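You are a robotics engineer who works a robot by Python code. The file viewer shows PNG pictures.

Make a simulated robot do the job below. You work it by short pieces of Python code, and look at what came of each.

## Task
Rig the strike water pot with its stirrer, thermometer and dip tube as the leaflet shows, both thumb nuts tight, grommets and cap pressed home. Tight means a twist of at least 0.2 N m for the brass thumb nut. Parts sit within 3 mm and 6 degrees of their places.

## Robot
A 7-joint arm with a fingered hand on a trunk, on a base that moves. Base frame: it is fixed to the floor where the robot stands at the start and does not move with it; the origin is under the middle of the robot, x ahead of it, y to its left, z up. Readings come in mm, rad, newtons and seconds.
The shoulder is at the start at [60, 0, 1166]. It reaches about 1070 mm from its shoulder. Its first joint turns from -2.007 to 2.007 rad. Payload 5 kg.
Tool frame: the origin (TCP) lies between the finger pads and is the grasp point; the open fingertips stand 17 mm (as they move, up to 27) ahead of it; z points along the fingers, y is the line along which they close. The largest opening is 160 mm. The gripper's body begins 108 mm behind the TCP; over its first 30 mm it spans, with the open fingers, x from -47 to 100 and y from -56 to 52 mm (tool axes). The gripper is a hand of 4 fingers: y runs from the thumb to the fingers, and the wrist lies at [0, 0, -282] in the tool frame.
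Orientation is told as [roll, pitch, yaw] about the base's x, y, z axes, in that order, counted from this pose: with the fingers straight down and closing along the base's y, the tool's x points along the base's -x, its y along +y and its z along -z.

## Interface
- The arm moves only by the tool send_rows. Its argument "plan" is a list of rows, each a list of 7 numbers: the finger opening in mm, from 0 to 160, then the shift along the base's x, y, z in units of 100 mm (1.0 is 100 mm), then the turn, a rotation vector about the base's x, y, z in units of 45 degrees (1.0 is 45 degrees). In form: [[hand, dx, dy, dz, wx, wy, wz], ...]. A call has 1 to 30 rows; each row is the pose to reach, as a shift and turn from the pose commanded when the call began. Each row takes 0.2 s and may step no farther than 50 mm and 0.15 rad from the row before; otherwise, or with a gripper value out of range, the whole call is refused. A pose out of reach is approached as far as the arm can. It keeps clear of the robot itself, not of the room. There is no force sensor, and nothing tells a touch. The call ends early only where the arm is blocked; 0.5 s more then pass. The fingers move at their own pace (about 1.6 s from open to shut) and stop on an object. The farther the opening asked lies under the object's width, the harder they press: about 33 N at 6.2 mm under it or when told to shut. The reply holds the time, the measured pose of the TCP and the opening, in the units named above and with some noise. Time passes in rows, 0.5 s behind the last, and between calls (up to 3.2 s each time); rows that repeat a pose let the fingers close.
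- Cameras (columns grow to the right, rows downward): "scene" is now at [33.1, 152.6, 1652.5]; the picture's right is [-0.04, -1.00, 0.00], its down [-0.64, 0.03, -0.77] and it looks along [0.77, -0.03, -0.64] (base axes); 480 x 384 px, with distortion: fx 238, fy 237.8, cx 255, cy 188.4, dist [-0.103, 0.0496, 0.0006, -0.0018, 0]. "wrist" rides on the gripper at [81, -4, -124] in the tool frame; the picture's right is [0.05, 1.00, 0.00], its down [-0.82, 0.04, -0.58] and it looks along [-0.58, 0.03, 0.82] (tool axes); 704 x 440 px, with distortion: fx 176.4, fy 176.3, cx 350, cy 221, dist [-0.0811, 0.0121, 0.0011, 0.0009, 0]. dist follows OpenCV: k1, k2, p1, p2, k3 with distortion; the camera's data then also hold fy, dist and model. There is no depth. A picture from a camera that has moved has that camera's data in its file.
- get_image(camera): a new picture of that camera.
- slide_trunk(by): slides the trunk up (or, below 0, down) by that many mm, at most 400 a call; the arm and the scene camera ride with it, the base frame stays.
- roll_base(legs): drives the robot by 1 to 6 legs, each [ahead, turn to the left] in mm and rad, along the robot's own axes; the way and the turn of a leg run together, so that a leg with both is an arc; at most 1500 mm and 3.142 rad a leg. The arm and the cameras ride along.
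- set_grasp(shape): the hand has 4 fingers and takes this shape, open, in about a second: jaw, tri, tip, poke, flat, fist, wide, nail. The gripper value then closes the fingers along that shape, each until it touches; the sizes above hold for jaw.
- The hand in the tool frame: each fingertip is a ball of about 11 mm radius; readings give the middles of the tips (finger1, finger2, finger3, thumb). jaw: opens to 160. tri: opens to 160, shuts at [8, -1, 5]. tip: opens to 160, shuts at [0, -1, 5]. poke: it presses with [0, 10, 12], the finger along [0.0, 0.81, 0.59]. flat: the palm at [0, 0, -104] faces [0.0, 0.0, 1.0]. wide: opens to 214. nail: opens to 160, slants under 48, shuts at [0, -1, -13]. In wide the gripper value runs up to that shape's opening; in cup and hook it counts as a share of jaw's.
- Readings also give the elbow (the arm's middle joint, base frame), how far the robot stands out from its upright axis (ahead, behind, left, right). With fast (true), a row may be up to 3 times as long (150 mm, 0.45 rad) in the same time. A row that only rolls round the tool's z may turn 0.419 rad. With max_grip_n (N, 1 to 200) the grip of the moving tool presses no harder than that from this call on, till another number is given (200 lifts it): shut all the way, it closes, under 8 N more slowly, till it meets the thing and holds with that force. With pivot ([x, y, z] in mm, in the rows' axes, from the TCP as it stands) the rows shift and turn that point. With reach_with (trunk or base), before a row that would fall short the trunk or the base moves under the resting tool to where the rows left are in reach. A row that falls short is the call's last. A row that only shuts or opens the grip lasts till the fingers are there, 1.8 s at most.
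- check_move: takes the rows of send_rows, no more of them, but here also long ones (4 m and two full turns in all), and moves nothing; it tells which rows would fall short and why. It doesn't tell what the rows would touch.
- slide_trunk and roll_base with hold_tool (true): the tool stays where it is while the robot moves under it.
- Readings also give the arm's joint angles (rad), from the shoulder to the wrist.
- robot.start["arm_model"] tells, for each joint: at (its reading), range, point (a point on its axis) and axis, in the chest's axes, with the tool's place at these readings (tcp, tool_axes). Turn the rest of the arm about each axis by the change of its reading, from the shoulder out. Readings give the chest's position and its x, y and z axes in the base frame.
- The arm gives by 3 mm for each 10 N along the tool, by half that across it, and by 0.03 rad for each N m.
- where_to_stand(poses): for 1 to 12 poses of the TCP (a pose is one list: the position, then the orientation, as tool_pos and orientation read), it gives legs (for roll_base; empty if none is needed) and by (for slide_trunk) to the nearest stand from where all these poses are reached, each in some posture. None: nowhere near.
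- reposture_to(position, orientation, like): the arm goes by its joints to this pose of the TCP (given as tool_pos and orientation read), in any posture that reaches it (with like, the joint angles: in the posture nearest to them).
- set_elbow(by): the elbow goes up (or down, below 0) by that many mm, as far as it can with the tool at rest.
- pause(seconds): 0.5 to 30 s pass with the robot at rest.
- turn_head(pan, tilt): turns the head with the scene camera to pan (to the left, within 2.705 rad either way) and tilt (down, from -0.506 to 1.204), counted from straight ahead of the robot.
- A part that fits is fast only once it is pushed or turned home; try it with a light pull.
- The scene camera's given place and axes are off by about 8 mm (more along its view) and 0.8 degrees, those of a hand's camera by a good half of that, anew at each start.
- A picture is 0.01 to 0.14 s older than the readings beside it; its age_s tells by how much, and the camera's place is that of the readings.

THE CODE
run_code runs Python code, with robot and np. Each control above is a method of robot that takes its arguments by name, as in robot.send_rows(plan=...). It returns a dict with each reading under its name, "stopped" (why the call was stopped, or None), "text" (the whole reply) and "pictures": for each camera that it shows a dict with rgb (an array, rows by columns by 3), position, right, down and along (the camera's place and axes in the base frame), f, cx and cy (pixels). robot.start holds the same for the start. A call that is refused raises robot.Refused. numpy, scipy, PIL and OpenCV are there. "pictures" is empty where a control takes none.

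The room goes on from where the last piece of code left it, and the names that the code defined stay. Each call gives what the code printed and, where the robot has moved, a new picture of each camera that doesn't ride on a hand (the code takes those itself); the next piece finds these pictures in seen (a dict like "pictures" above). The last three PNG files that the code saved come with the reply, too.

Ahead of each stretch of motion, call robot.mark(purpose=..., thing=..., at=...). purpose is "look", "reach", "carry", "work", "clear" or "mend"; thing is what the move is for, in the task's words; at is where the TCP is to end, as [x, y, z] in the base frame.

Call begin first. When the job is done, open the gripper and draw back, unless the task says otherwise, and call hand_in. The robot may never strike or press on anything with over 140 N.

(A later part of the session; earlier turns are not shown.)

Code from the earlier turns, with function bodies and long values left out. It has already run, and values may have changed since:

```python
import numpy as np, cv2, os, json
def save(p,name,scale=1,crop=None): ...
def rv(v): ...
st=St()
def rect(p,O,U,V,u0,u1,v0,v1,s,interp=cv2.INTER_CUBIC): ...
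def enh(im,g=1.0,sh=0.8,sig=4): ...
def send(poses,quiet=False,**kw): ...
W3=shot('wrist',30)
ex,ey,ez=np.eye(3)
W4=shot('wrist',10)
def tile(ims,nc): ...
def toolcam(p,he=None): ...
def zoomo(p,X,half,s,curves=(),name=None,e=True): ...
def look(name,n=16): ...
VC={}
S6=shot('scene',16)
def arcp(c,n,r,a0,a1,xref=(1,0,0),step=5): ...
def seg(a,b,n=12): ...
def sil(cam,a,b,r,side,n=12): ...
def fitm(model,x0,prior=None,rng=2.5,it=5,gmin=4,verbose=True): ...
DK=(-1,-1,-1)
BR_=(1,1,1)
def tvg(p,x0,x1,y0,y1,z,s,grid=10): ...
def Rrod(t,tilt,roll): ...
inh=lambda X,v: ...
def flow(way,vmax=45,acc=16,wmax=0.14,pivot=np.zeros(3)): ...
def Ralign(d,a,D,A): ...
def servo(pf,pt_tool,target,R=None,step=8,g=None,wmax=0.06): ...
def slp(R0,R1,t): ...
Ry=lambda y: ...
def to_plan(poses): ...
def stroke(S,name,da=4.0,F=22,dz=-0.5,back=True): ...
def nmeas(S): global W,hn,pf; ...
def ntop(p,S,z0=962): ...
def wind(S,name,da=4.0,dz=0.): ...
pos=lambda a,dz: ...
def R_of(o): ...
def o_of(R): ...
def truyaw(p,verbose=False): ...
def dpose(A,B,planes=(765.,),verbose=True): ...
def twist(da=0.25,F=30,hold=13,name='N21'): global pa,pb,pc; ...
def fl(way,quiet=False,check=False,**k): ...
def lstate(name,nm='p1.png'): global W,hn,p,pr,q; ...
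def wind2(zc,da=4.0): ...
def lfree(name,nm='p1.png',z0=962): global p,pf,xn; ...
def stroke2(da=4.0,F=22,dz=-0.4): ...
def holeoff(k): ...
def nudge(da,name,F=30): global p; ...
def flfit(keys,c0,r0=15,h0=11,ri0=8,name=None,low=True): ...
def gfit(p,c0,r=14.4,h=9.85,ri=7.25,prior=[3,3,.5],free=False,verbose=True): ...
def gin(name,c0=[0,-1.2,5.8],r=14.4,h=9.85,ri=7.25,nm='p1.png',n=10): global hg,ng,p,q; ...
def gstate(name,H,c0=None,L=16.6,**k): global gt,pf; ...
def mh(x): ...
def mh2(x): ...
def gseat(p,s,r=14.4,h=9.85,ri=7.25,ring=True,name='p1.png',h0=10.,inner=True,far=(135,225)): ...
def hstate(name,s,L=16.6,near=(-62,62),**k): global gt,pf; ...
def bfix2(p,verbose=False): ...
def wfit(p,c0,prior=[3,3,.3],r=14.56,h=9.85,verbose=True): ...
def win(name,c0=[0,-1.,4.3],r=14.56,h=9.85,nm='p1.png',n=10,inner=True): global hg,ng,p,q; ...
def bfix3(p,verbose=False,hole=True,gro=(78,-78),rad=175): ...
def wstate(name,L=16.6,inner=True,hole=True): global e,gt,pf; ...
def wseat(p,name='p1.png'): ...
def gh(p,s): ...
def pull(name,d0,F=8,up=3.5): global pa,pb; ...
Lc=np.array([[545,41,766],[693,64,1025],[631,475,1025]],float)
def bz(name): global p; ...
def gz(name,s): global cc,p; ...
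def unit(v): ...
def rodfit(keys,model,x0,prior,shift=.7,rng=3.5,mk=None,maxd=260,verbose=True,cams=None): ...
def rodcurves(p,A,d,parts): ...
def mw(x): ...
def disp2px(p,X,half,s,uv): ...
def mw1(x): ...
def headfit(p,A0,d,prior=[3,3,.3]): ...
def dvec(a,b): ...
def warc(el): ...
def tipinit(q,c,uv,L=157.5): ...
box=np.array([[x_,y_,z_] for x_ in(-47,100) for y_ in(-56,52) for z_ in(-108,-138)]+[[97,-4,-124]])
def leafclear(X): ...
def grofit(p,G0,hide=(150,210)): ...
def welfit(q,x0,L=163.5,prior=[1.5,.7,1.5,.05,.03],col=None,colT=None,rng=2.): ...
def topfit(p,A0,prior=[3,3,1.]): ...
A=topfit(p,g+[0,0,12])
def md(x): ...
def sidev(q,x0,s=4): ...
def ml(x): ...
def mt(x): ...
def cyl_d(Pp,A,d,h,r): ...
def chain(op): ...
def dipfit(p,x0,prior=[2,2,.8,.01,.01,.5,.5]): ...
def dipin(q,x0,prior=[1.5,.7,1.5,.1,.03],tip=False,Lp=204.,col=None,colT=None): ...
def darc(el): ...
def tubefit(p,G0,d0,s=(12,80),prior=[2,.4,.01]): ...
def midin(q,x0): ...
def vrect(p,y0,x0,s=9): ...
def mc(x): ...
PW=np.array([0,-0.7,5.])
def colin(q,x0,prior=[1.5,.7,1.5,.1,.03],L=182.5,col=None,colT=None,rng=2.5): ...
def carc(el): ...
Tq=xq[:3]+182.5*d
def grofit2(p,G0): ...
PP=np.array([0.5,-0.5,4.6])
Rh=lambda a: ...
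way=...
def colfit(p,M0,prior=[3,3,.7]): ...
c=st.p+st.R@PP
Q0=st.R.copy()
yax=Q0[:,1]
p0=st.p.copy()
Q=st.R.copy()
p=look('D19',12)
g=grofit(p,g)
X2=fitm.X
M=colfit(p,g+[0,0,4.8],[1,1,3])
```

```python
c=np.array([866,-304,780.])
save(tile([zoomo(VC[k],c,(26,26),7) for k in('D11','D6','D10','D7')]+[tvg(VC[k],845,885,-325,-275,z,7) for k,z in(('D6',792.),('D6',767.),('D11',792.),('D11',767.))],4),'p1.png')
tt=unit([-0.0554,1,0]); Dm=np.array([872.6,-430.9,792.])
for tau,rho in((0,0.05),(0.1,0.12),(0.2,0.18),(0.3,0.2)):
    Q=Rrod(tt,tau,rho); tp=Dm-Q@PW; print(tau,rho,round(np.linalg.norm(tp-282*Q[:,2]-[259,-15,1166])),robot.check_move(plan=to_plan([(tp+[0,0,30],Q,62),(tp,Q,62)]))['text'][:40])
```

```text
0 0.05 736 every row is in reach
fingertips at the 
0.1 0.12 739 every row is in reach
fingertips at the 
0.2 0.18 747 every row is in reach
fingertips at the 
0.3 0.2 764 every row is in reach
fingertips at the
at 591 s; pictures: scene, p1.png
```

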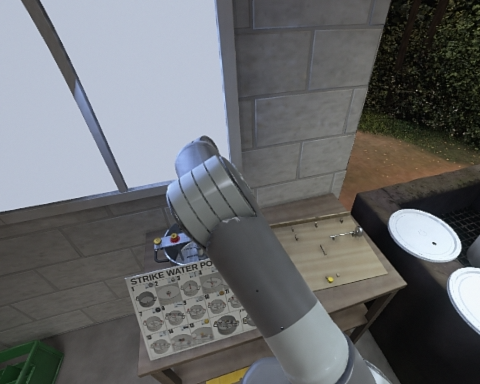

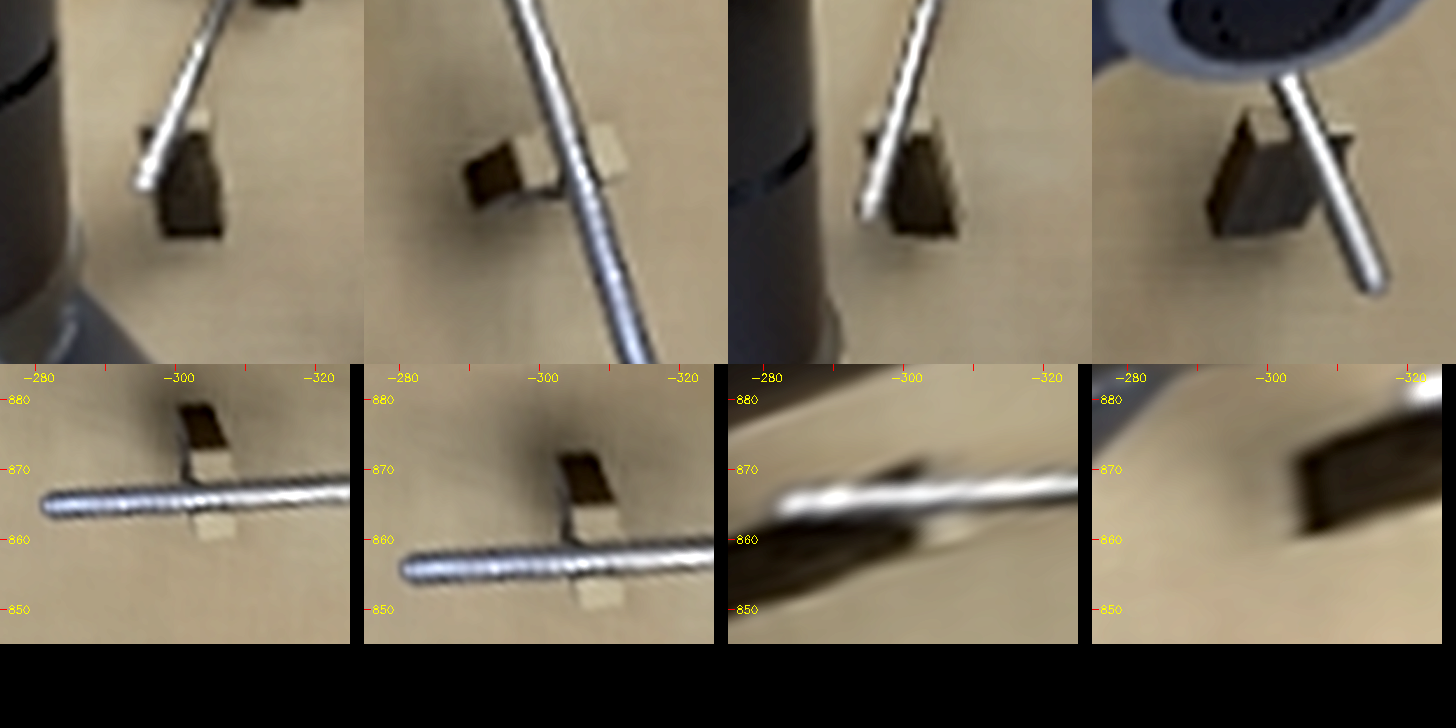

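```python
Rt_=Rrod(tt,0.2,0.15); Q0=st.R.copy()
robot.mark(purpose='reach',thing='dial thermometer',at=[872,-432,797])
hov=Dm+[-1.3-3.5,-1,22]-Rt_@PW
fl([([855,170,1022],slp(Q0,Rt_,.1),64),([862,-120,960],slp(Q0,Rt_,.7),64),(hov+[-4,22,34],Rt_,64),(hov,Rt_,64)],vmax=48,check=True)
p=look('H1',12)
def dialfit(p,M0,d0,prior=[3,3,.4,.01]):
    def m(x):
        M=x[:3]; d=unit(d0+[x[3],0,0]); xr=p['position']-M
        return [(p,arcp(M+s_*d,d,24.95,-50,50,xr,5),None,M) for s_ in(-6.03,6.03)]+[(p,sil(p,M-4*d,M+4*d,24.95,sg,5),None,M) for sg in(1,-1)]+[(p,arcp(M+6.03*d,d,24.95,a0,a0+30,xr,5),None,M+6*d) for a0 in(100,230)]
    return fitm(m,list(M0)+[0],prior,rng=3,it=7)
x=dialfit(p,Dm,tt); print(inh(x[:3],p)); zoomo(p,Dm+[0,20,0],(80,75),6,curves=fitm.X,name='p1.png')
```

```text
t 594.3 pos [870.0, -430.5, 819.3] ori [0.15, 0.201, -1.484] w 62.8 err [2.19 2.39 0.35] stopped None q [0.396, 1.312, -0.513, 0.813, 0.393, 1.438, -1.485]
H1 tool [ 869.85 -431.7   818.89] -cmd [ 2.04  1.19 -0.06] rot err [0. 0. 0.] w 62.8
x [874.049, -432.52, 791.142, 0.006] sd [0.1, 0.11, 0.29, 0.0]
  res ['0.13/0.13(17/21)', '0.03/0.34(18/21)', '-0.11/0.13(5/5)', '-0.26/0.20(5/5)', '0.17/0.11(7/7)', '0.36/0.10(7/7)']
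[-6.66  0.04 27.28]
at 594 s; pictures: scene, p1.png
```

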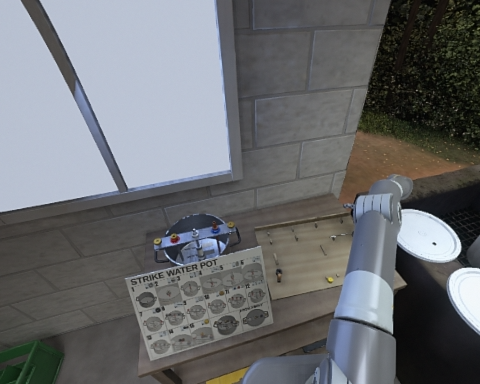

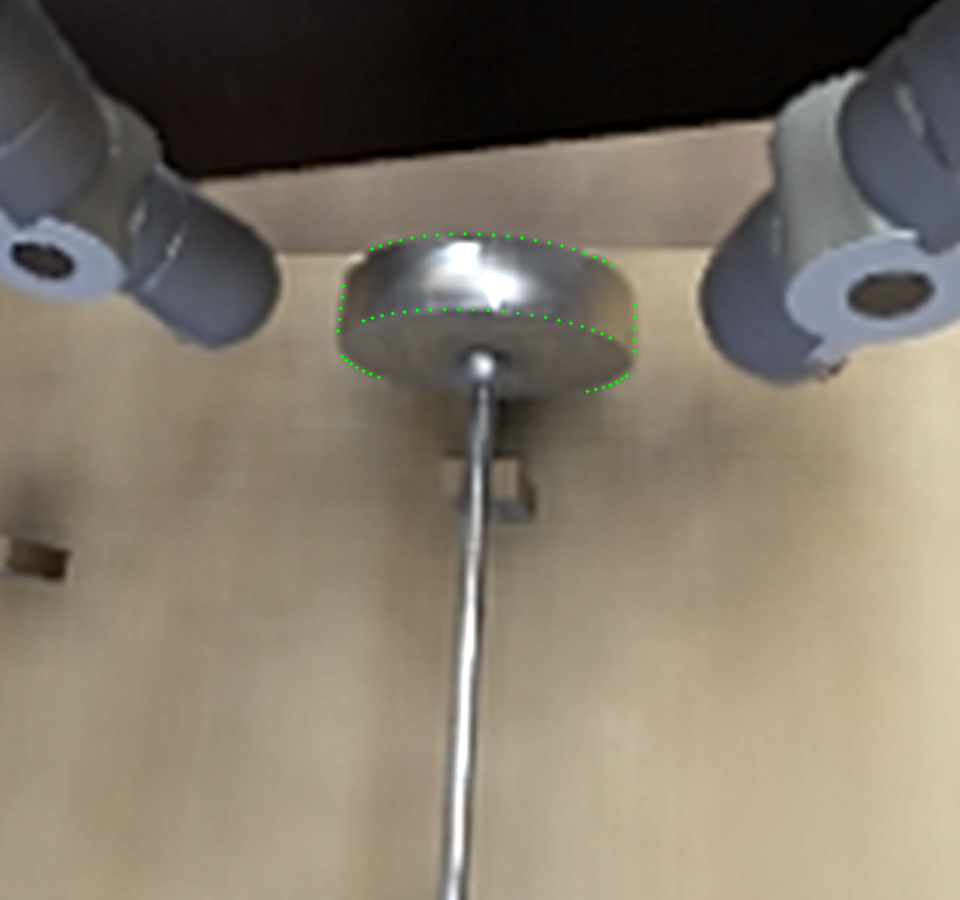

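```python
servo(p,np.array([0,-0.7,5.]),[x[0],x[1]+0.2,791.9],step=8)
p=look('H2',10); x=dialfit(p,[x[0],x[1],791.6],tt,[3,3,.3,.01]); print(inh(x[:3],p),x[:3]-(p['tp']+p['tR']@PW),st.last['fingertips']); zoomo(p,x[:3],(70,45),7,curves=fitm.X,name='p1.png')
```

```text
t 595.1 pos [873.0, -434.2, 797.3] ori [0.152, 0.199, -1.485] w 62.8 err [0.95 0.32 0.39] stopped None q [0.412, 1.367, -0.506, 0.75, 0.396, 1.433, -1.468]
H2 tool [ 873.53 -434.86  797.58] -cmd [ 1.48 -0.34  0.68] rot err [0. 0. 0.] w 62.8
x [873.633, -431.909, 790.984, -0.0] sd [0.1, 0.1, 0.23, 0.0]
  res ['0.20/0.18(19/21)', '0.02/0.28(21/21)', '-0.26/0.14(5/5)', '-0.34/0.10(5/5)', '0.31/0.03(7/7)', '0.58/0.08(7/7)']
[ 1.57 -0.7   7.02] [ 0.14  1.96 -1.65] [[29.8, 124.4, -14.9], [0.3, 41.9, 6.7], [-30.3, 122.0, -12.7], [0.3, -45.3, 3.8]]
at 595 s; pictures: scene, p1.png
```

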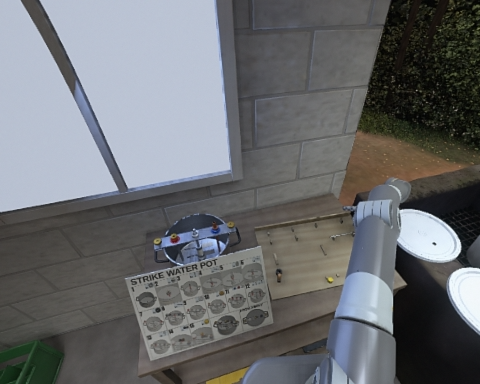

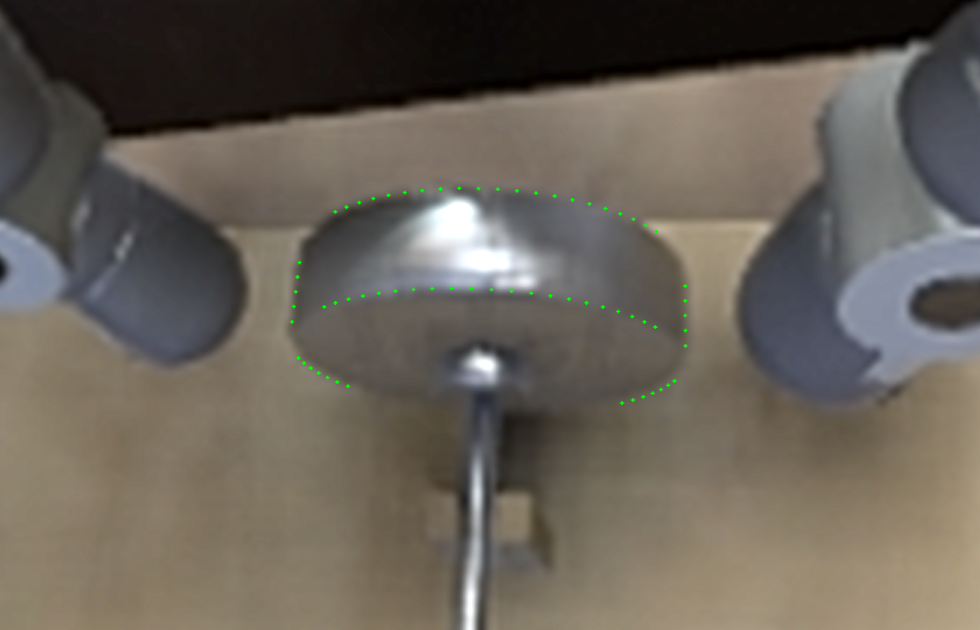

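```python
robot.mark(purpose='carry',thing='dial thermometer, lift it off its rests',at=[870,-432,828])
p0=st.p+[0,1.8,-1.2]; Q=st.R.copy()
send([(p0,Q,64)]+[(p0,Q,0)]*5+[(p0+np.array([-0.1,0,1])*d_,Q,0) for d_ in(3,9,19,30)],max_grip_n=10)
p=look('H3',10); q=toolcam(p); print(st.last['fingertips'])
def dialin(q,x0,prior=[1,1,1,.1,.03],tip=False,L=150.,rng=2.5):
    def m(x):
        M=x[:3]; d=dvec(x[3],x[4]); xr=q['position']-M
        o=[(q,arcp(M+s_*d,d,24.95,-50,50,xr,5),None,M) for s_ in(-6.03,6.03)]
        if face>20: o+=[(q,arcp(M+6.03*d,d,24.95,a0,a0+35,xr,5),None,M+6*d) for a0 in(118,207)]
        if face<-20: o+=[(q,arcp(M-6.03*d,d,24.95,125,235,xr,5),None,M-6*d)]
        return o
    face=(q['position']-np.array(x0[:3]))@dvec(*x0[3:])
    return fitm(m,x0,prior,rng=rng,it=7)
xh=dialin(q,[0,-0.7,5.5,np.pi/2-0.2,0]); d=dvec(*xh[3:]); print('dir',p['tR']@d,'tip',p['tp']+p['tR']@(xh[:3]+150*d))
zoomo(q,np.array([45,0,15.]),(70,125),4,curves=fitm.X+[(seg(xh[:3]+20*d,xh[:3]+150*d,14),(255,0,0))],name='p1.png')
```

```text
t 598.4 pos [871.3, -431.3, 827.1] ori [0.151, 0.196, -1.485] w 45.2 err [2.25 1.42 1.39] stopped None q [0.398, 1.299, -0.504, 0.813, 0.379, 1.443, -1.478]
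H3 tool [ 872.01 -431.96  827.07] -cmd [2.97 0.76 1.36] rot err [-0.  0.  0.] w 45.2
[[30.5, 93.4, 5.1], [0.6, 29.7, 6.4], [-29.8, 107.9, -2.2], [-0.1, -36.3, 3.8]]
x [-1.378, -0.756, 6.357, 1.359, 0.003] sd [0.3, 0.14, 0.49, 0.0, 0.0]
  res ['0.13/0.44(19/21)', '-0.04/0.28(18/21)', '0.07/0.14(8/8)', '-0.01/0.08(8/8)']
dir [-0.05  1.   -0.01] tip [ 864.46 -282.26  818.67]
at 598 s; pictures: scene, p1.png
```

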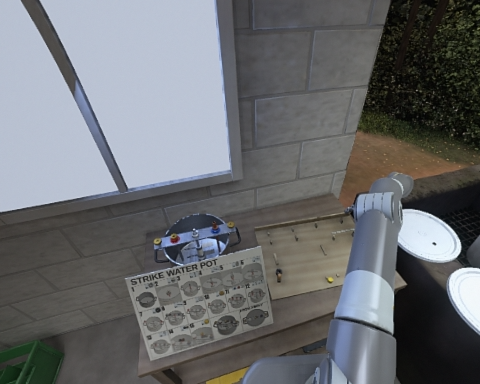

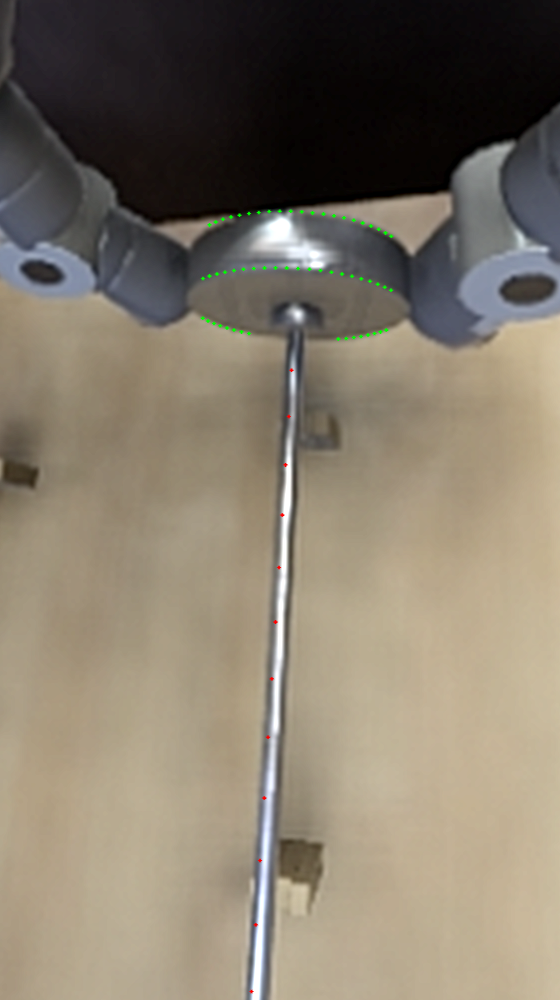

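```python
robot.mark(purpose='carry',thing='dial thermometer, stand it upright against its rest',at=[869,-365,922])
PHm=np.array([-0.6,-0.7,5.8]); a0=1.365
def hpose(T,el,tau,rho=0.):
    Q=Rrod(tt,tau,rho); n=unit(np.cross(Q[:,1],tt)); n*=np.sign(n[2]); return np.array(T,float)-150*(tt*np.cos(el)-n*np.sin(el)),Q,None
free=lambda el:np.pi/2-a0-el
way=[hpose((865,-298,824),0.25,free(.25),0.11),hpose((865.5,-317,806),0.55,free(.55),0.04),hpose((866,-317,782),0.8,free(.8)),hpose((866,-310.5,780),0.92,free(.84)),hpose((866,-310.5,780),1.18,free(.84))]
fl(way,vmax=20,acc=8,wmax=0.11,pivot=PHm,check=True)
p=look('H4',12); q=toolcam(p); print(st.last['fingertips']); zoomo(q,np.array([60,0,60.]),(70,125),4,curves=[(inh(np.array([[866.2,-308,792],[866.2,-310,780]]),p),(255,0,0))],name='p1.png')
```

```text
t 601.2 pos [870.5, -363.9, 922.6] ori [0.002, -0.634, -1.514] w 45.2 err [ 0.86 -0.3  -0.41] stopped None q [-0.431, 1.162, -1.037, 1.484, 0.298, 0.764, -0.803]
H4 tool [ 870.53 -363.91  923.27] -cmd [ 0.88 -0.31  0.26] rot err [-0. -0.  0.] w 45.2
[[30.5, 93.4, 5.1], [0.6, 29.7, 6.4], [-29.8, 107.9, -2.2], [-0.1, -36.3, 3.8]]
at 601 s; pictures: scene, p1.png
```

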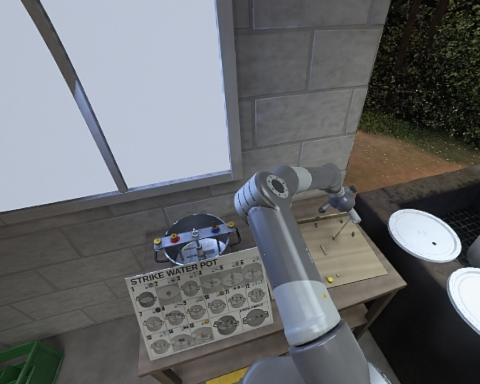

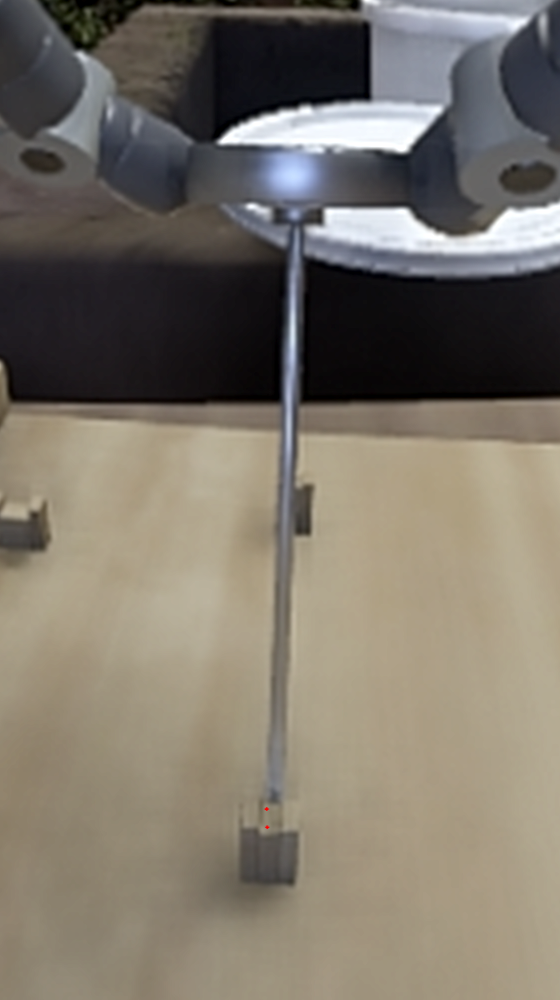

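```python
way=[hpose((866,-310.5,780),1.36,-0.57),hpose((866,-310.5,780),1.5,-0.5)]
He=way[-1][0]; way+=[(He+[0,-4,14],Rrod(tt,-0.62,0),None),(He+[0,6,48],Rrod(tt,-0.7,0),None)]
fl(way,vmax=18,acc=7,wmax=0.1,pivot=PHm,check=True)
p=look('H5',14); q=toolcam(p); print(st.last['fingertips']); zoomo(q,np.array([50,0,60.]),(70,115),4,name='p1.png')
```

```text
t 603.1 pos [870.7, -309.3, 983.4] ori [-0.005, -0.698, -1.513] w 45.0 err [3.65 1.57 1.73] stopped None q [-0.614, 1.121, -1.155, 1.553, 0.218, 0.853, -0.752]
H5 tool [ 869.69 -309.56  983.38] -cmd [2.63 1.31 1.71] rot err [0. 0. 0.] w 45.0
[[30.5, 93.4, 5.1], [0.6, 29.7, 6.4], [-29.8, 107.9, -2.2], [-0.1, -36.3, 3.8]]
at 603 s; pictures: scene, p1.png
```

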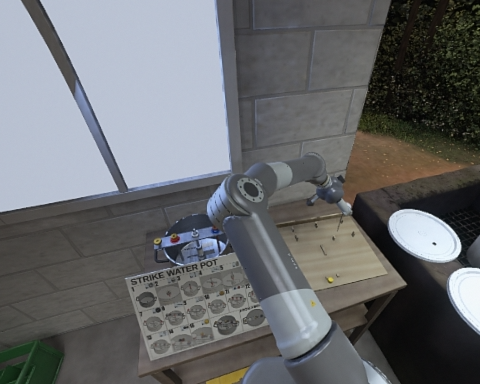

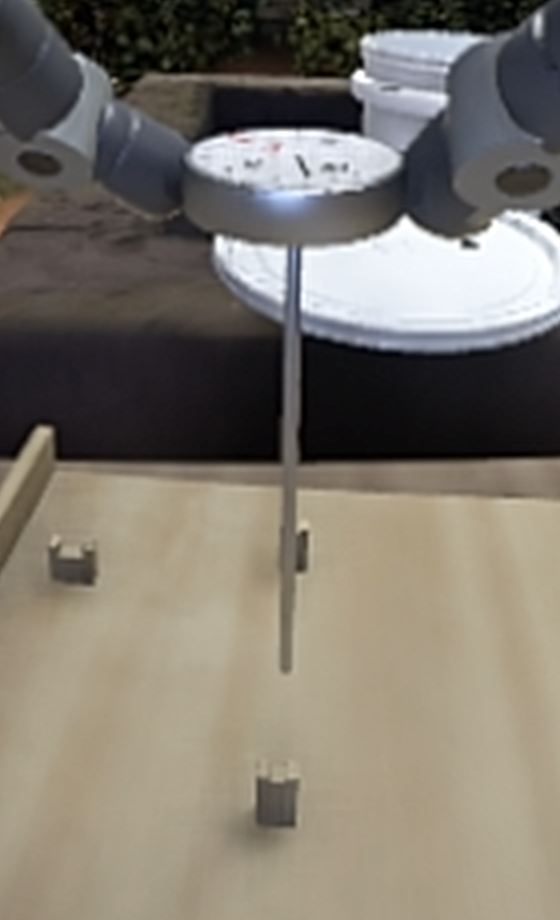

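```python
def thermin(q,x0,prior=[.8,.6,.8,.05,.03],L=150.,rng=2.,col=None,colT=None):
    def m(x):
        M=x[:3]; d=dvec(x[3],x[4]); xr=q['position']-M
        o=[(q,arcp(M+s_*d,d,24.95,-50,50,xr,5),None,M) for s_ in(-6.03,6.03)]
        if face<-20: o+=[(q,arcp(M-6.03*d,d,24.95,125,235,xr,5),None,M-6*d)]
        o+=[(q,sil(q,M+d*(L-28),M+d*(L-3),2.1,sg,12),col,M+d*(L-15)) for sg in(1,-1)]+[(q,arcp(M+d*(L-.3),d,1.2,-45,45,xr,30),colT,M)]
        return o
    face=(q['position']-np.array(x0[:3]))@dvec(*x0[3:])
    return fitm(m,x0,prior,rng=rng,it=7)
c=np.array([-0.8,-0.7,5.8]); uv=disp2px(q,np.array([50,0,60.]),(70,115),4,(286,670))
xh=thermin(q,np.r_[c,tipinit(q,c,uv,150.)],col=BR_,colT=BR_); d=dvec(*xh[3:]); Th=xh[:3]+150*d; print('dir',p['tR']@d,'tip',p['tp']+p['tR']@Th)
save(tile([zoomo(q,xh[:3],(40,25),10,curves=fitm.X),zoomo(q,Th,(25,25),10,curves=fitm.X)],2),'p1.png')
U=unit(Lc[1]-Lc[2]); Vv=-unit((Lc[0]-Lc[1])-U*((Lc[0]-Lc[1])@U))
ims=[enh(rect(w_,Lc[2],U,Vv,0,420,-305,-185,3.6,cv2.INTER_LANCZOS4),0.9,0.3,3) for w_ in(W4,W3,S6)]
save(tile([np.ascontiguousarray(i) for i in ims],1),'p2.png')
```

```text
x [-0.142, -1.17, 6.528, 0.717, -0.017] sd [0.12, 0.14, 0.21, 0.0, 0.0]
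  res ['0.28/0.55(17/21)', '-0.00/0.20(21/21)', '0.01/0.20(23/23)', '0.25/0.07(12/12)', '0.32/0.17(12/12)', '-0.05/0.02(4/4)']
dir [-0.02  0.02 -1.  ] tip [ 865.34 -311.19  828.54]
at 603 s; pictures: p1.png, p2.png
```

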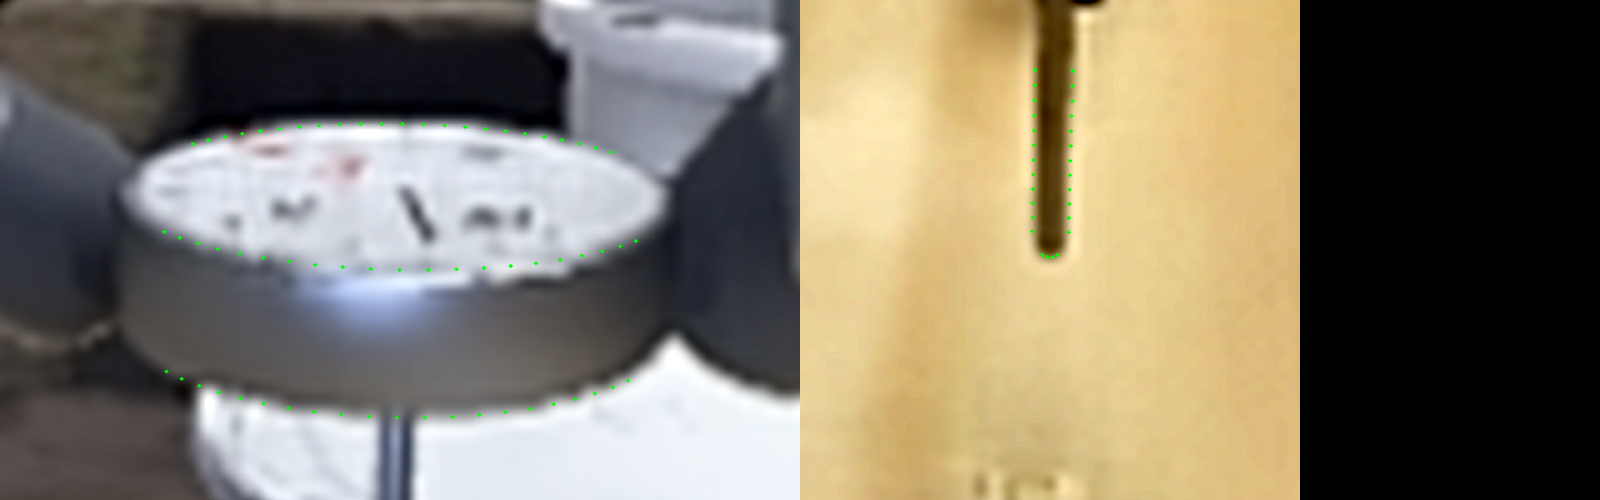

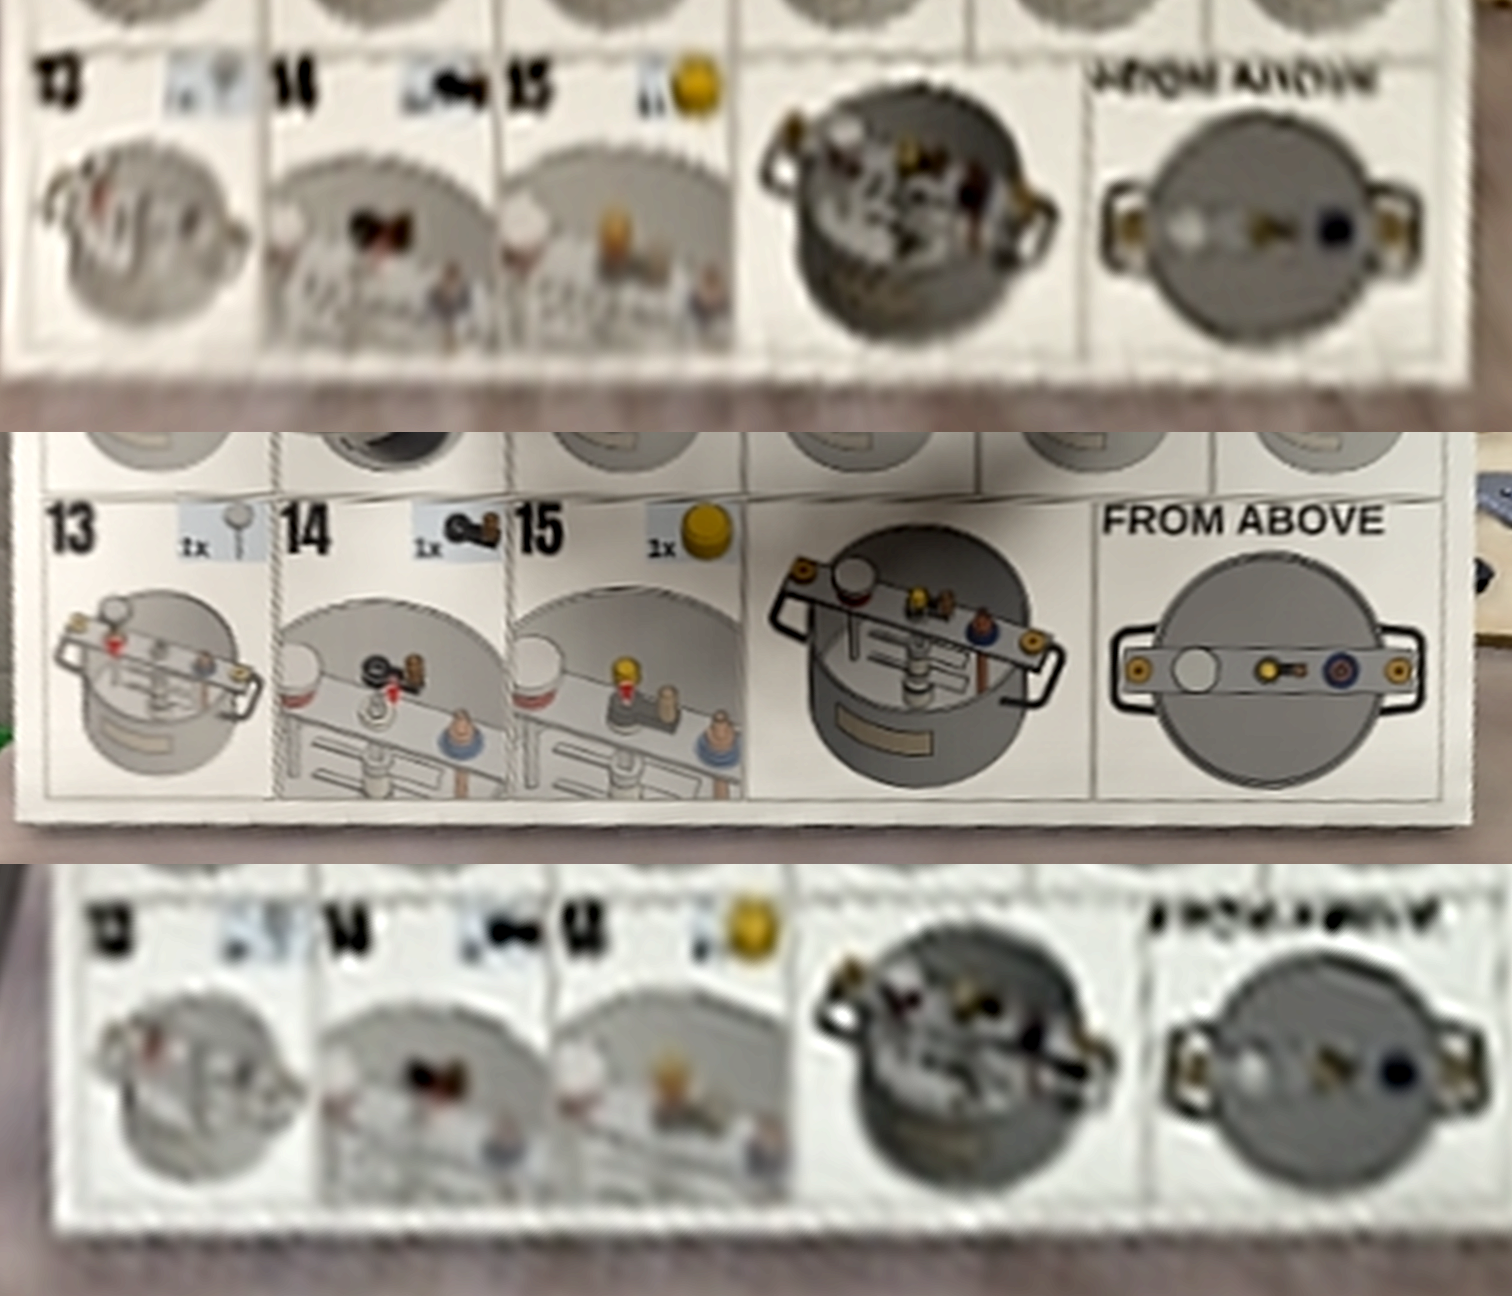

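```python
WT=np.array([828.1,371.4,966.]); az=2.3; th=np.array([np.cos(az),np.sin(az),0]); Q=Ralign(d,ex,-ez,th); Q0=st.R.copy(); PH=xh[:3].copy()
way=[([866,-230,1075],slp(Q0,Q,.15),None),([855,20,1165],slp(Q0,Q,.6),None),([836,270,1168],Q,None),(WT+[-1,-1.5,150+9],Q,None)]
for P_,R_,_ in flow(way,vmax=44,acc=12,pivot=PH): print(np.round(P_+R_@Th),round(leafclear(P_+box@R_.T)),round(np.linalg.norm(P_-282*R_[:,2]-[259,-15,1166])),end=' | ')
robot.mark(purpose='carry',thing='dial thermometer, into the thermowell',at=[826,374,982])
fl(way,vmax=44,acc=12,pivot=PH,check=True)
p=look('H6',16); q=toolcam(p); zoomo(p,WT+[0,0,6],(40,34),12,name='p1.png',curves=[p['tp']+p['tR']@Th])
```

```text
[ 863. -305.  839.] 232 607 | [ 863. -289.  863.] 219 602 | [ 863. -263.  894.] 205 597 | [ 864. -232.  922.] 191 593 | [ 863. -196.  944.] 178 588 | [ 862. -159.  964.] 165 584 | [ 861. -120.  982.] 159 583 | [859. -81. 996.] 158 583 | [ 857.  -40. 1007.] 164 585 | [ 855.    1. 1014.] 169 588 | [ 852.   43. 1016.] 170 593 | [ 850.   86. 1016.] 170 599 | [ 847.  128. 1017.] 170 608 | [ 844.  170. 1017.] 169 619 | [ 841.  212. 1018.] 169 632 | [ 837.  254. 1018.] 168 647 | [ 834.  296. 1014.] 164 667 | [831. 333. 997.] 149 685 | [828. 357. 983.] 136 697 | [827. 370. 975.] 129 704 | t 607.6 pos [825.7, 373.2, 1131.3] ori [0.016, -0.72, -0.837] w 44.6 err [ 0.78 -0.67  1.45] stopped None q [-1.517, 1.11, -1.293, 1.098, -0.115, 1.576, -0.717]
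H6 tool [ 827.09  373.34 1131.21] -cmd [ 2.18 -0.53  1.36] rot err [-0.01  0.   -0.  ] w 44.6
at 608 s; pictures: scene, p1.png
```

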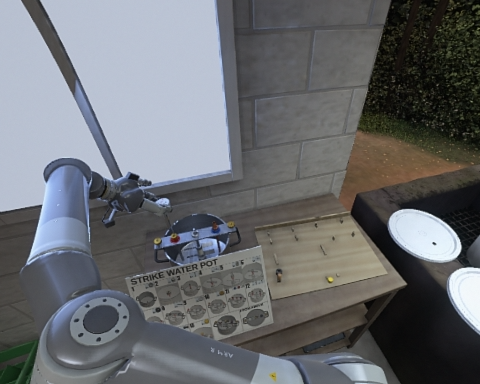

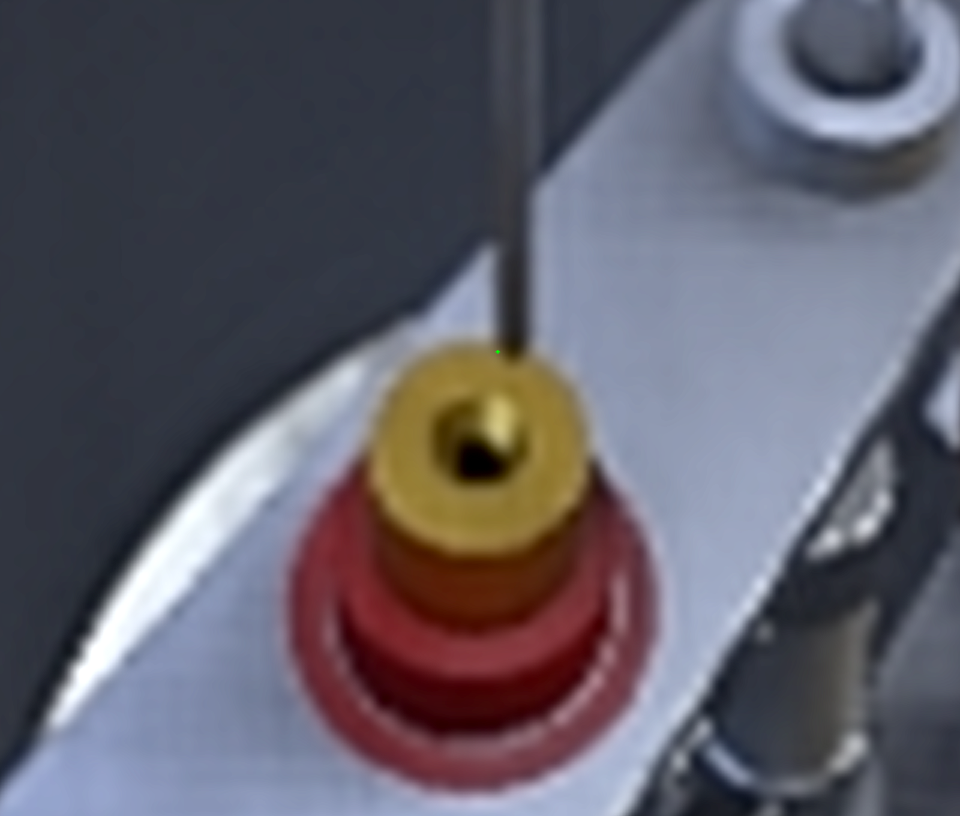

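```python
def tstate(name=None,uv=None):
    global p,q,xh,d,Th,A
    if name: p=look(name,16)
    q=toolcam(p)
    x0=xh if uv is None else np.r_[xh[:3],tipinit(q,xh[:3],uv,150.)]
    def m(x):
        M=x[:3]; d=dvec(x[3],x[4]); xr=q['position']-M
        o=[(q,arcp(M+6.03*d,d,24.95,-50,50,xr,5),None,M),(q,arcp(M-6.03*d,d,24.95,125,235,xr,5),None,M-6*d)]
        return o+[(q,sil(q,M+d*(150-10),M+d*(150-2),2.,sg,8),BR_,M+d*140) for sg in(1,-1)]+[(q,arcp(M+d*149.7,d,1.2,-45,45,xr,30),BR_,M)]
    xh=fitm(m,x0,[.3,.3,.3,.05,.03],rng=1.6,it=7); X1=fitm.X; d=dvec(*xh[3:]); Th=xh[:3]+150*d
    def m2(x):
        A=x[:3]; xr=p['position']-A
        return [(p,arcp(A,ez,10.85,-150,150,xr,8),DK,A),(p,arcp(A-12.05*ez,ez,10.85,-55,55,xr,8),None,A),(p,arcp(A-12.05*ez,ez,14.35,-70,70,xr,8),None,A)]
    A=fitm(m2,WT,[3,3,.3],rng=2.5,it=7); print('tip-bore',p['tp']+p['tR']@Th-A,'dir',p['tR']@d)
    zoomo(p,A+[0,0,4],(30,28),15,curves=[p['tp']+X@p['tR'].T for X in X1[2:]]+[(X,(0,255,255)) for X in fitm.X],name='p1.png')
tstate(uv=disp2px(p,WT+[0,0,6],(40,34),12,(513,352)))
```

```text
x [-0.207, -0.399, 6.654, 0.717, -0.032] sd [0.11, 0.17, 0.18, 0.0, 0.0]
  res ['-0.01/0.30(19/21)', '0.01/0.26(20/23)', '0.25/0.03(8/8)', '0.25/0.01(8/8)', '-0.00/0.08(4/4)']
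x [828.621, 370.959, 966.044] sd [0.15, 0.15, 0.3]
  res ['-0.02/0.19(21/38)', '0.20/0.09(14/14)', '-0.14/0.27(18/18)']
tip-bore [-0.73 -3.63 10.33] dir [-0.01 -0.02 -1.  ]
at 608 s; pictures: p1.png
```

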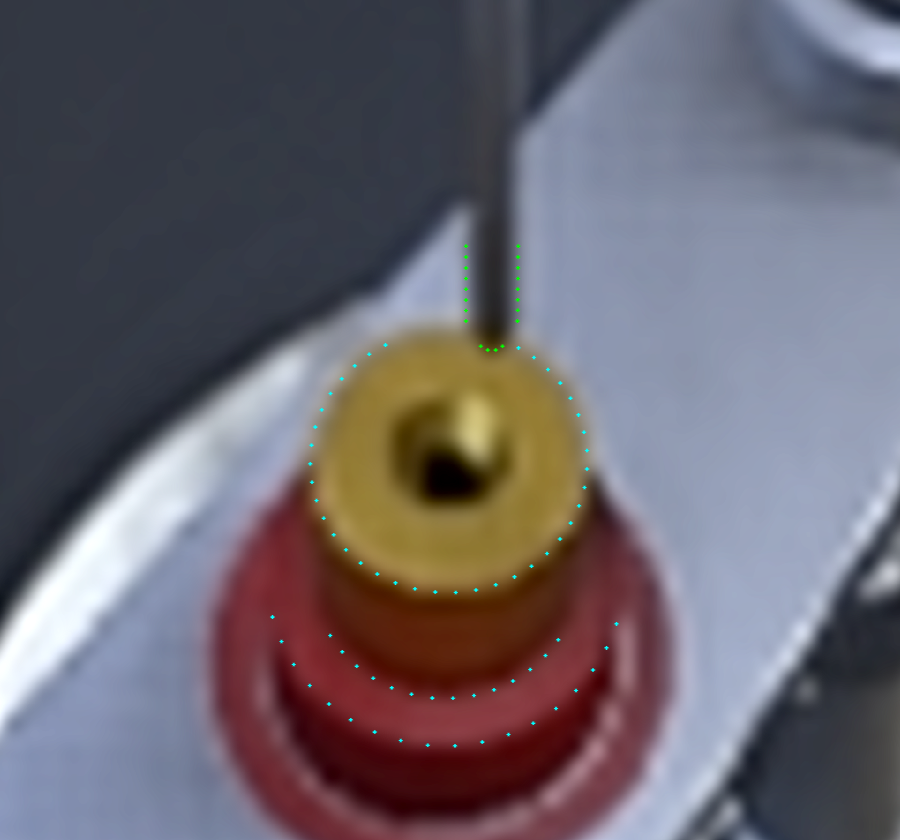

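```python
servo(p,Th,A+[0,0,2.5],R=Ralign(d,ex,-ez,th),step=4,wmax=0.02); tstate('H7')
```

```text
t 608.5 pos [825.2, 375.6, 1122.0] ori [0.047, -0.715, -0.847] w 44.5 err [ 1.69  0.65 -0.07] stopped None q [-1.545, 1.105, -1.292, 1.147, -0.082, 1.51, -0.686]
H7 tool [ 825.29  376.02 1122.39] -cmd [1.78 1.08 0.32] rot err [-0.  0. -0.] w 44.5
x [-0.074, -0.108, 6.813, 0.715, -0.034] sd [0.16, 0.16, 0.25, 0.0, 0.0]
  res ['0.06/0.22(19/21)', '-0.05/0.38(21/23)', '0.12/0.29(8/8)', '0.11/0.14(8/8)', '0.00/0.00(0/4)']
x [827.629, 371.687, 966.024] sd [0.16, 0.15, 0.3]
  res ['-0.01/0.10(20/38)', '0.20/0.09(14/14)', '-0.18/0.20(17/18)']
tip-bore [0.82 1.33 1.27] dir [ 0.  0. -1.]
at 608 s; pictures: scene, p1.png
```

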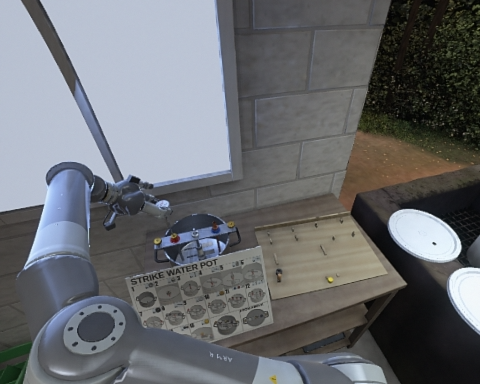

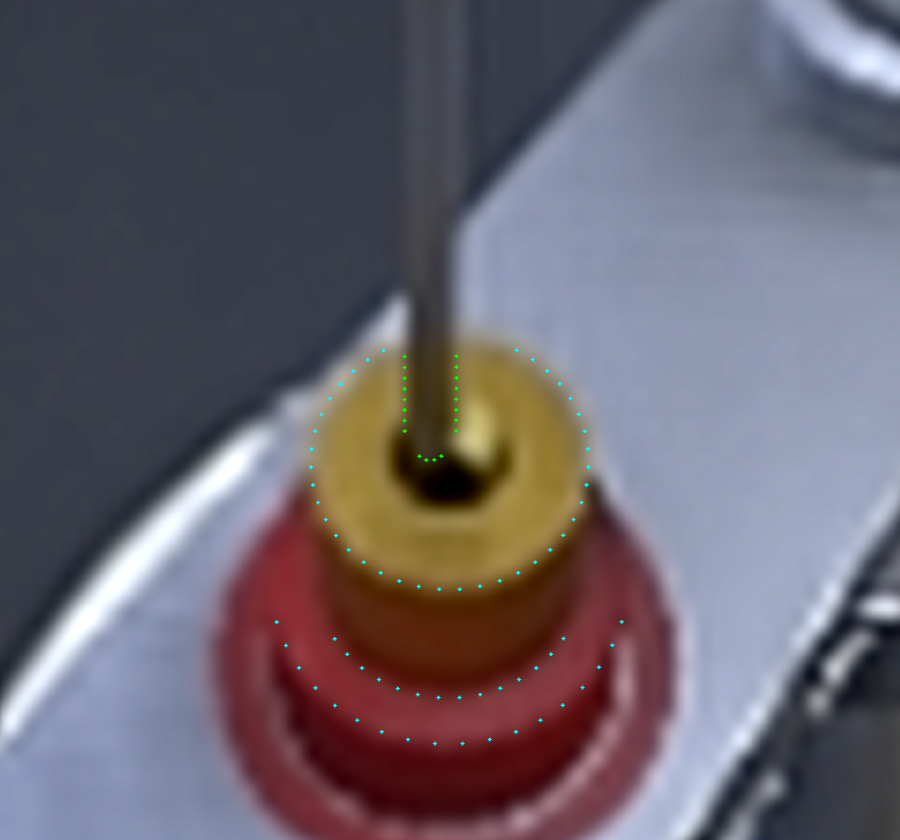

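```python
robot.mark(purpose='carry',thing='thermometer',at=[827.6,371.7,976])
p0=st.p.copy(); Q=st.R.copy()
send([(p0+[-0.7,-1.1,0],Q,0),(p0+[-0.8,-1.2,-2],Q,0),(p0+[-0.8,-1.2,-6],Q,0),(p0+[-0.8,-1.2,-10],Q,0),(p0+[-0.8,-1.2,-12],Q,0)])
p=look('H8',16); q=toolcam(p)
xh2=dialin(q,xh,prior=[.5,.5,.5,.05,.03]); d=dvec(*xh2[3:]); print(xh,xh2)
M=p['tp']+p['tR']@xh2[:3]; D=p['tR']@d; print(M,D)
zoomo(p,A+[0,0,4],(30,28),15,curves=[seg(M+D*100,M+D*150,26)],name='p1.png')
save(p['rgb'][::-1,::-1],'p2.png',2)
```

```text
t 609.9 pos [824.9, 374.7, 1110.5] ori [0.046, -0.714, -0.844] w 44.5 err [2.19 0.95 0.43] stopped None q [-1.55, 1.114, -1.285, 1.168, -0.07, 1.482, -0.668]
H8 tool [ 824.65  374.32 1110.63] -cmd [1.94 0.57 0.56] rot err [-0.  0. -0.] w 44.5
x [-0.288, -0.04, 7.013, 0.712, -0.045] sd [0.23, 0.18, 0.37, 0.0, 0.0]
  res ['0.15/0.44(15/21)', '-0.01/0.32(21/21)', '-0.00/0.23(23/23)']
[-0.07 -0.11  6.81  0.72 -0.03] [-0.29 -0.04  7.01  0.71 -0.04]
[ 828.05  370.91 1105.52] [-0.01 -0.01 -1.  ]
at 610 s; pictures: scene, p1.png, p2.png
```

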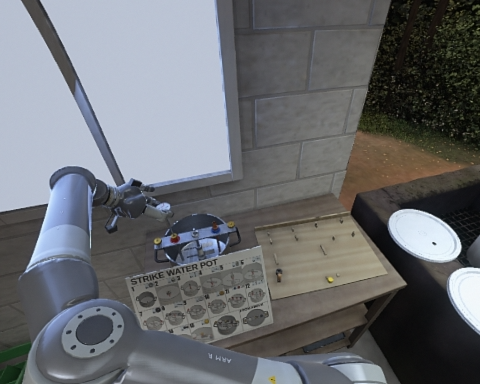

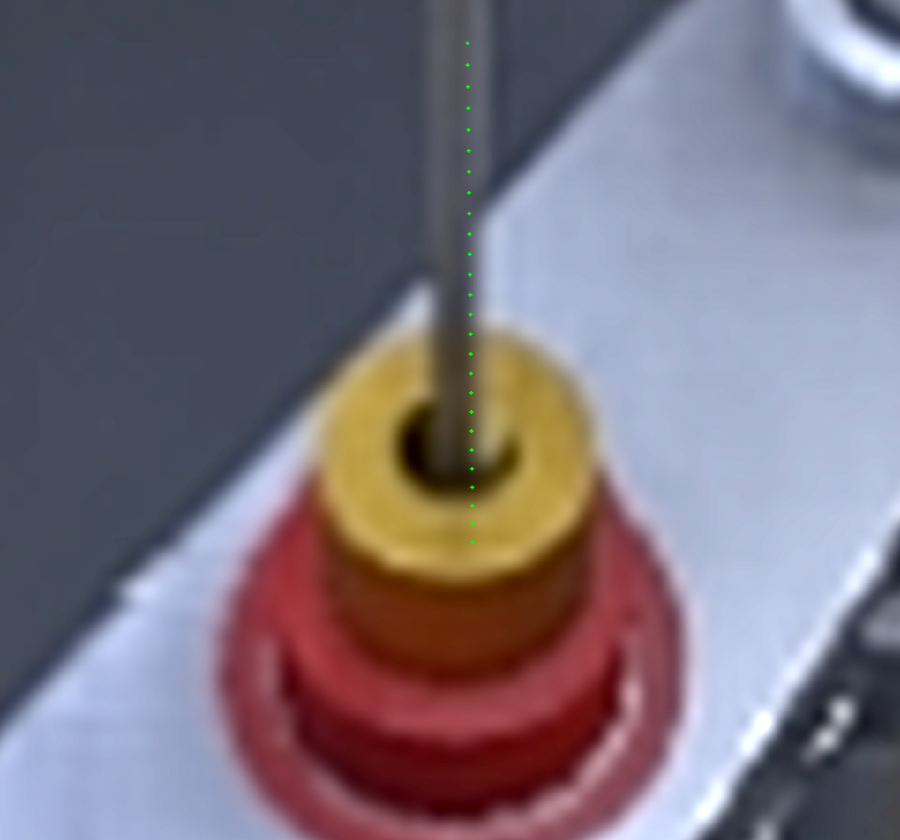

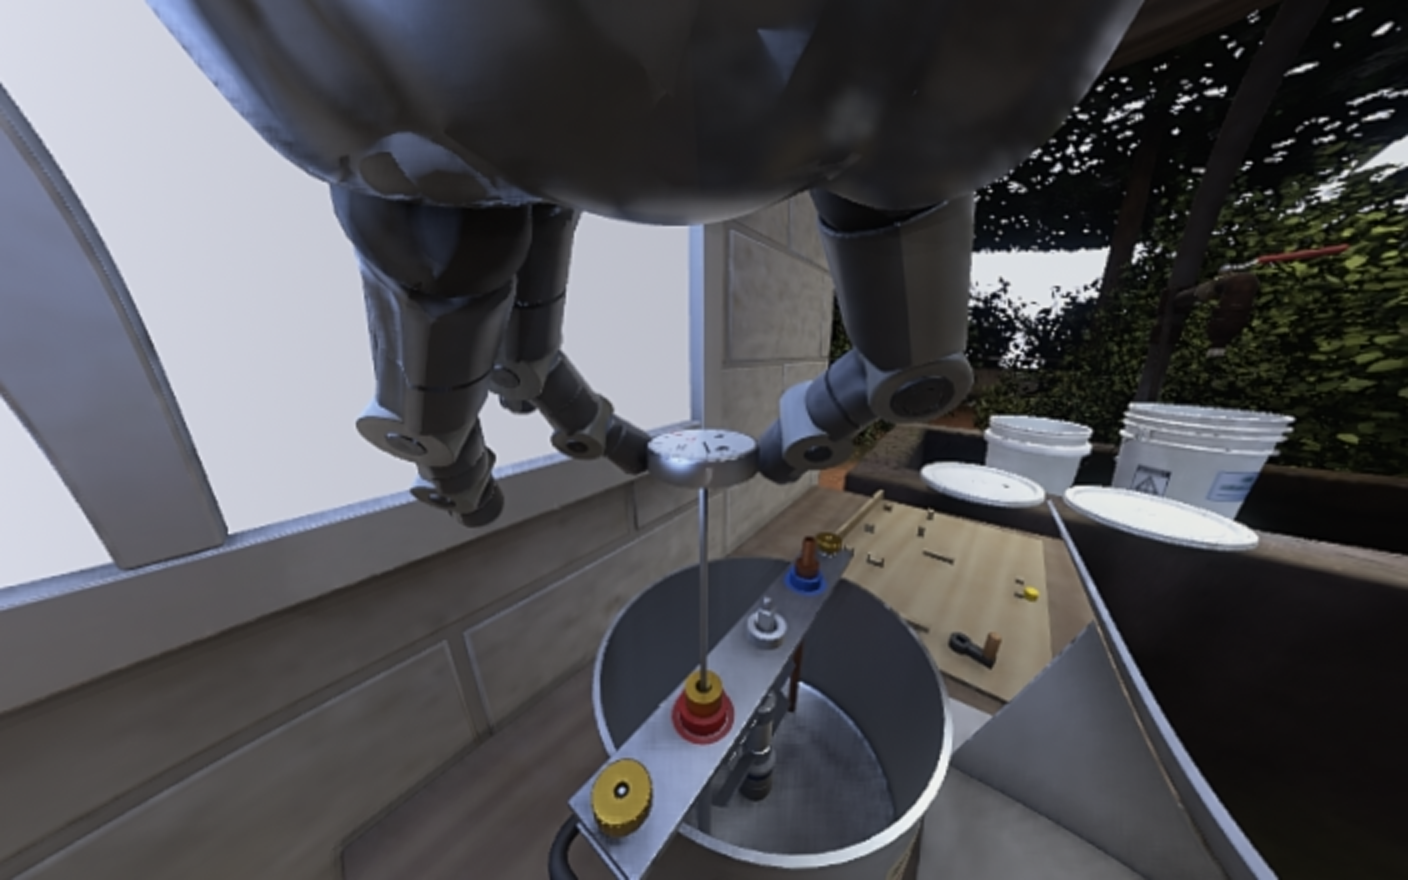

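```python
print(st.last['elbow'] if 'elbow' in st.last else st.last.keys()); print(box.min(0),box.max(0),box.shape)
Q=st.R
for dz in (0,-60,-100,-130):
    Pp=p['tp']+[0,0,dz]; X=Pp+box@Q.T
    wr=Pp-282*Q[:,2]
    print(dz,'leaf',round(leafclear(X),1),'minz',X[:,2].min().round(1),'wrist',wr, np.linalg.norm(wr-[259,-15,1166]), 'forearm', leafclear(seg(wr,np.array(st.last['elbow'])+[0,0,dz],30)).round(1))
Pp=p['tp']+[0,0,-130]
for k,v in {'i1':[30,95,4],'i1b':[30,124,-15],'i3':[-30,95,4],'i3b':[-30,124,-15],'f2':[0,35,6],'th':[0,-38,4]}.items(): print(k,Pp+Q@np.array(v))
print(robot.check_move(plan=to_plan([(st.p+[0,0,-z],Q,0) for z in (40,80,110,132)]))['text'])
```

```text
[337.5, 331.0, 1327.1]
[ -47  -56 -138] [ 100   52 -108] (9, 3)
0 leaf 109.8 minz 1124.5 wrist [ 691.54  502.8  1323.47] 692.8282945877836 forearm 299.1
-60 leaf 60.9 minz 1064.5 wrist [ 691.54  502.8  1263.47] 681.7000723623244 forearm 239.1
-100 leaf 40.9 minz 1024.5 wrist [ 691.54  502.8  1223.47] 677.1392893959996 forearm 199.1
-130 leaf 35.3 minz 994.5 wrist [ 691.54  502.8  1193.47] 675.2552026326122 forearm 169.1
i1 [880.37 454.78 961.61]
i1b [892.43 483.38 977.06]
i3 [ 910.46  420.86 1000.9 ]
i3b [ 922.52  449.46 1016.35]
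f2 [852.86 395.65 977.44]
th [798.98 346.37 976.15]
every row is in reach
fingertips at the last pose, as now bent (base frame): [[879.0, 454.0, 960.0], [850.0, 394.0, 976.0], [911.0, 421.0, 999.0], [800.0, 349.0, 976.0]]
at 610 s; pictures: scene
```

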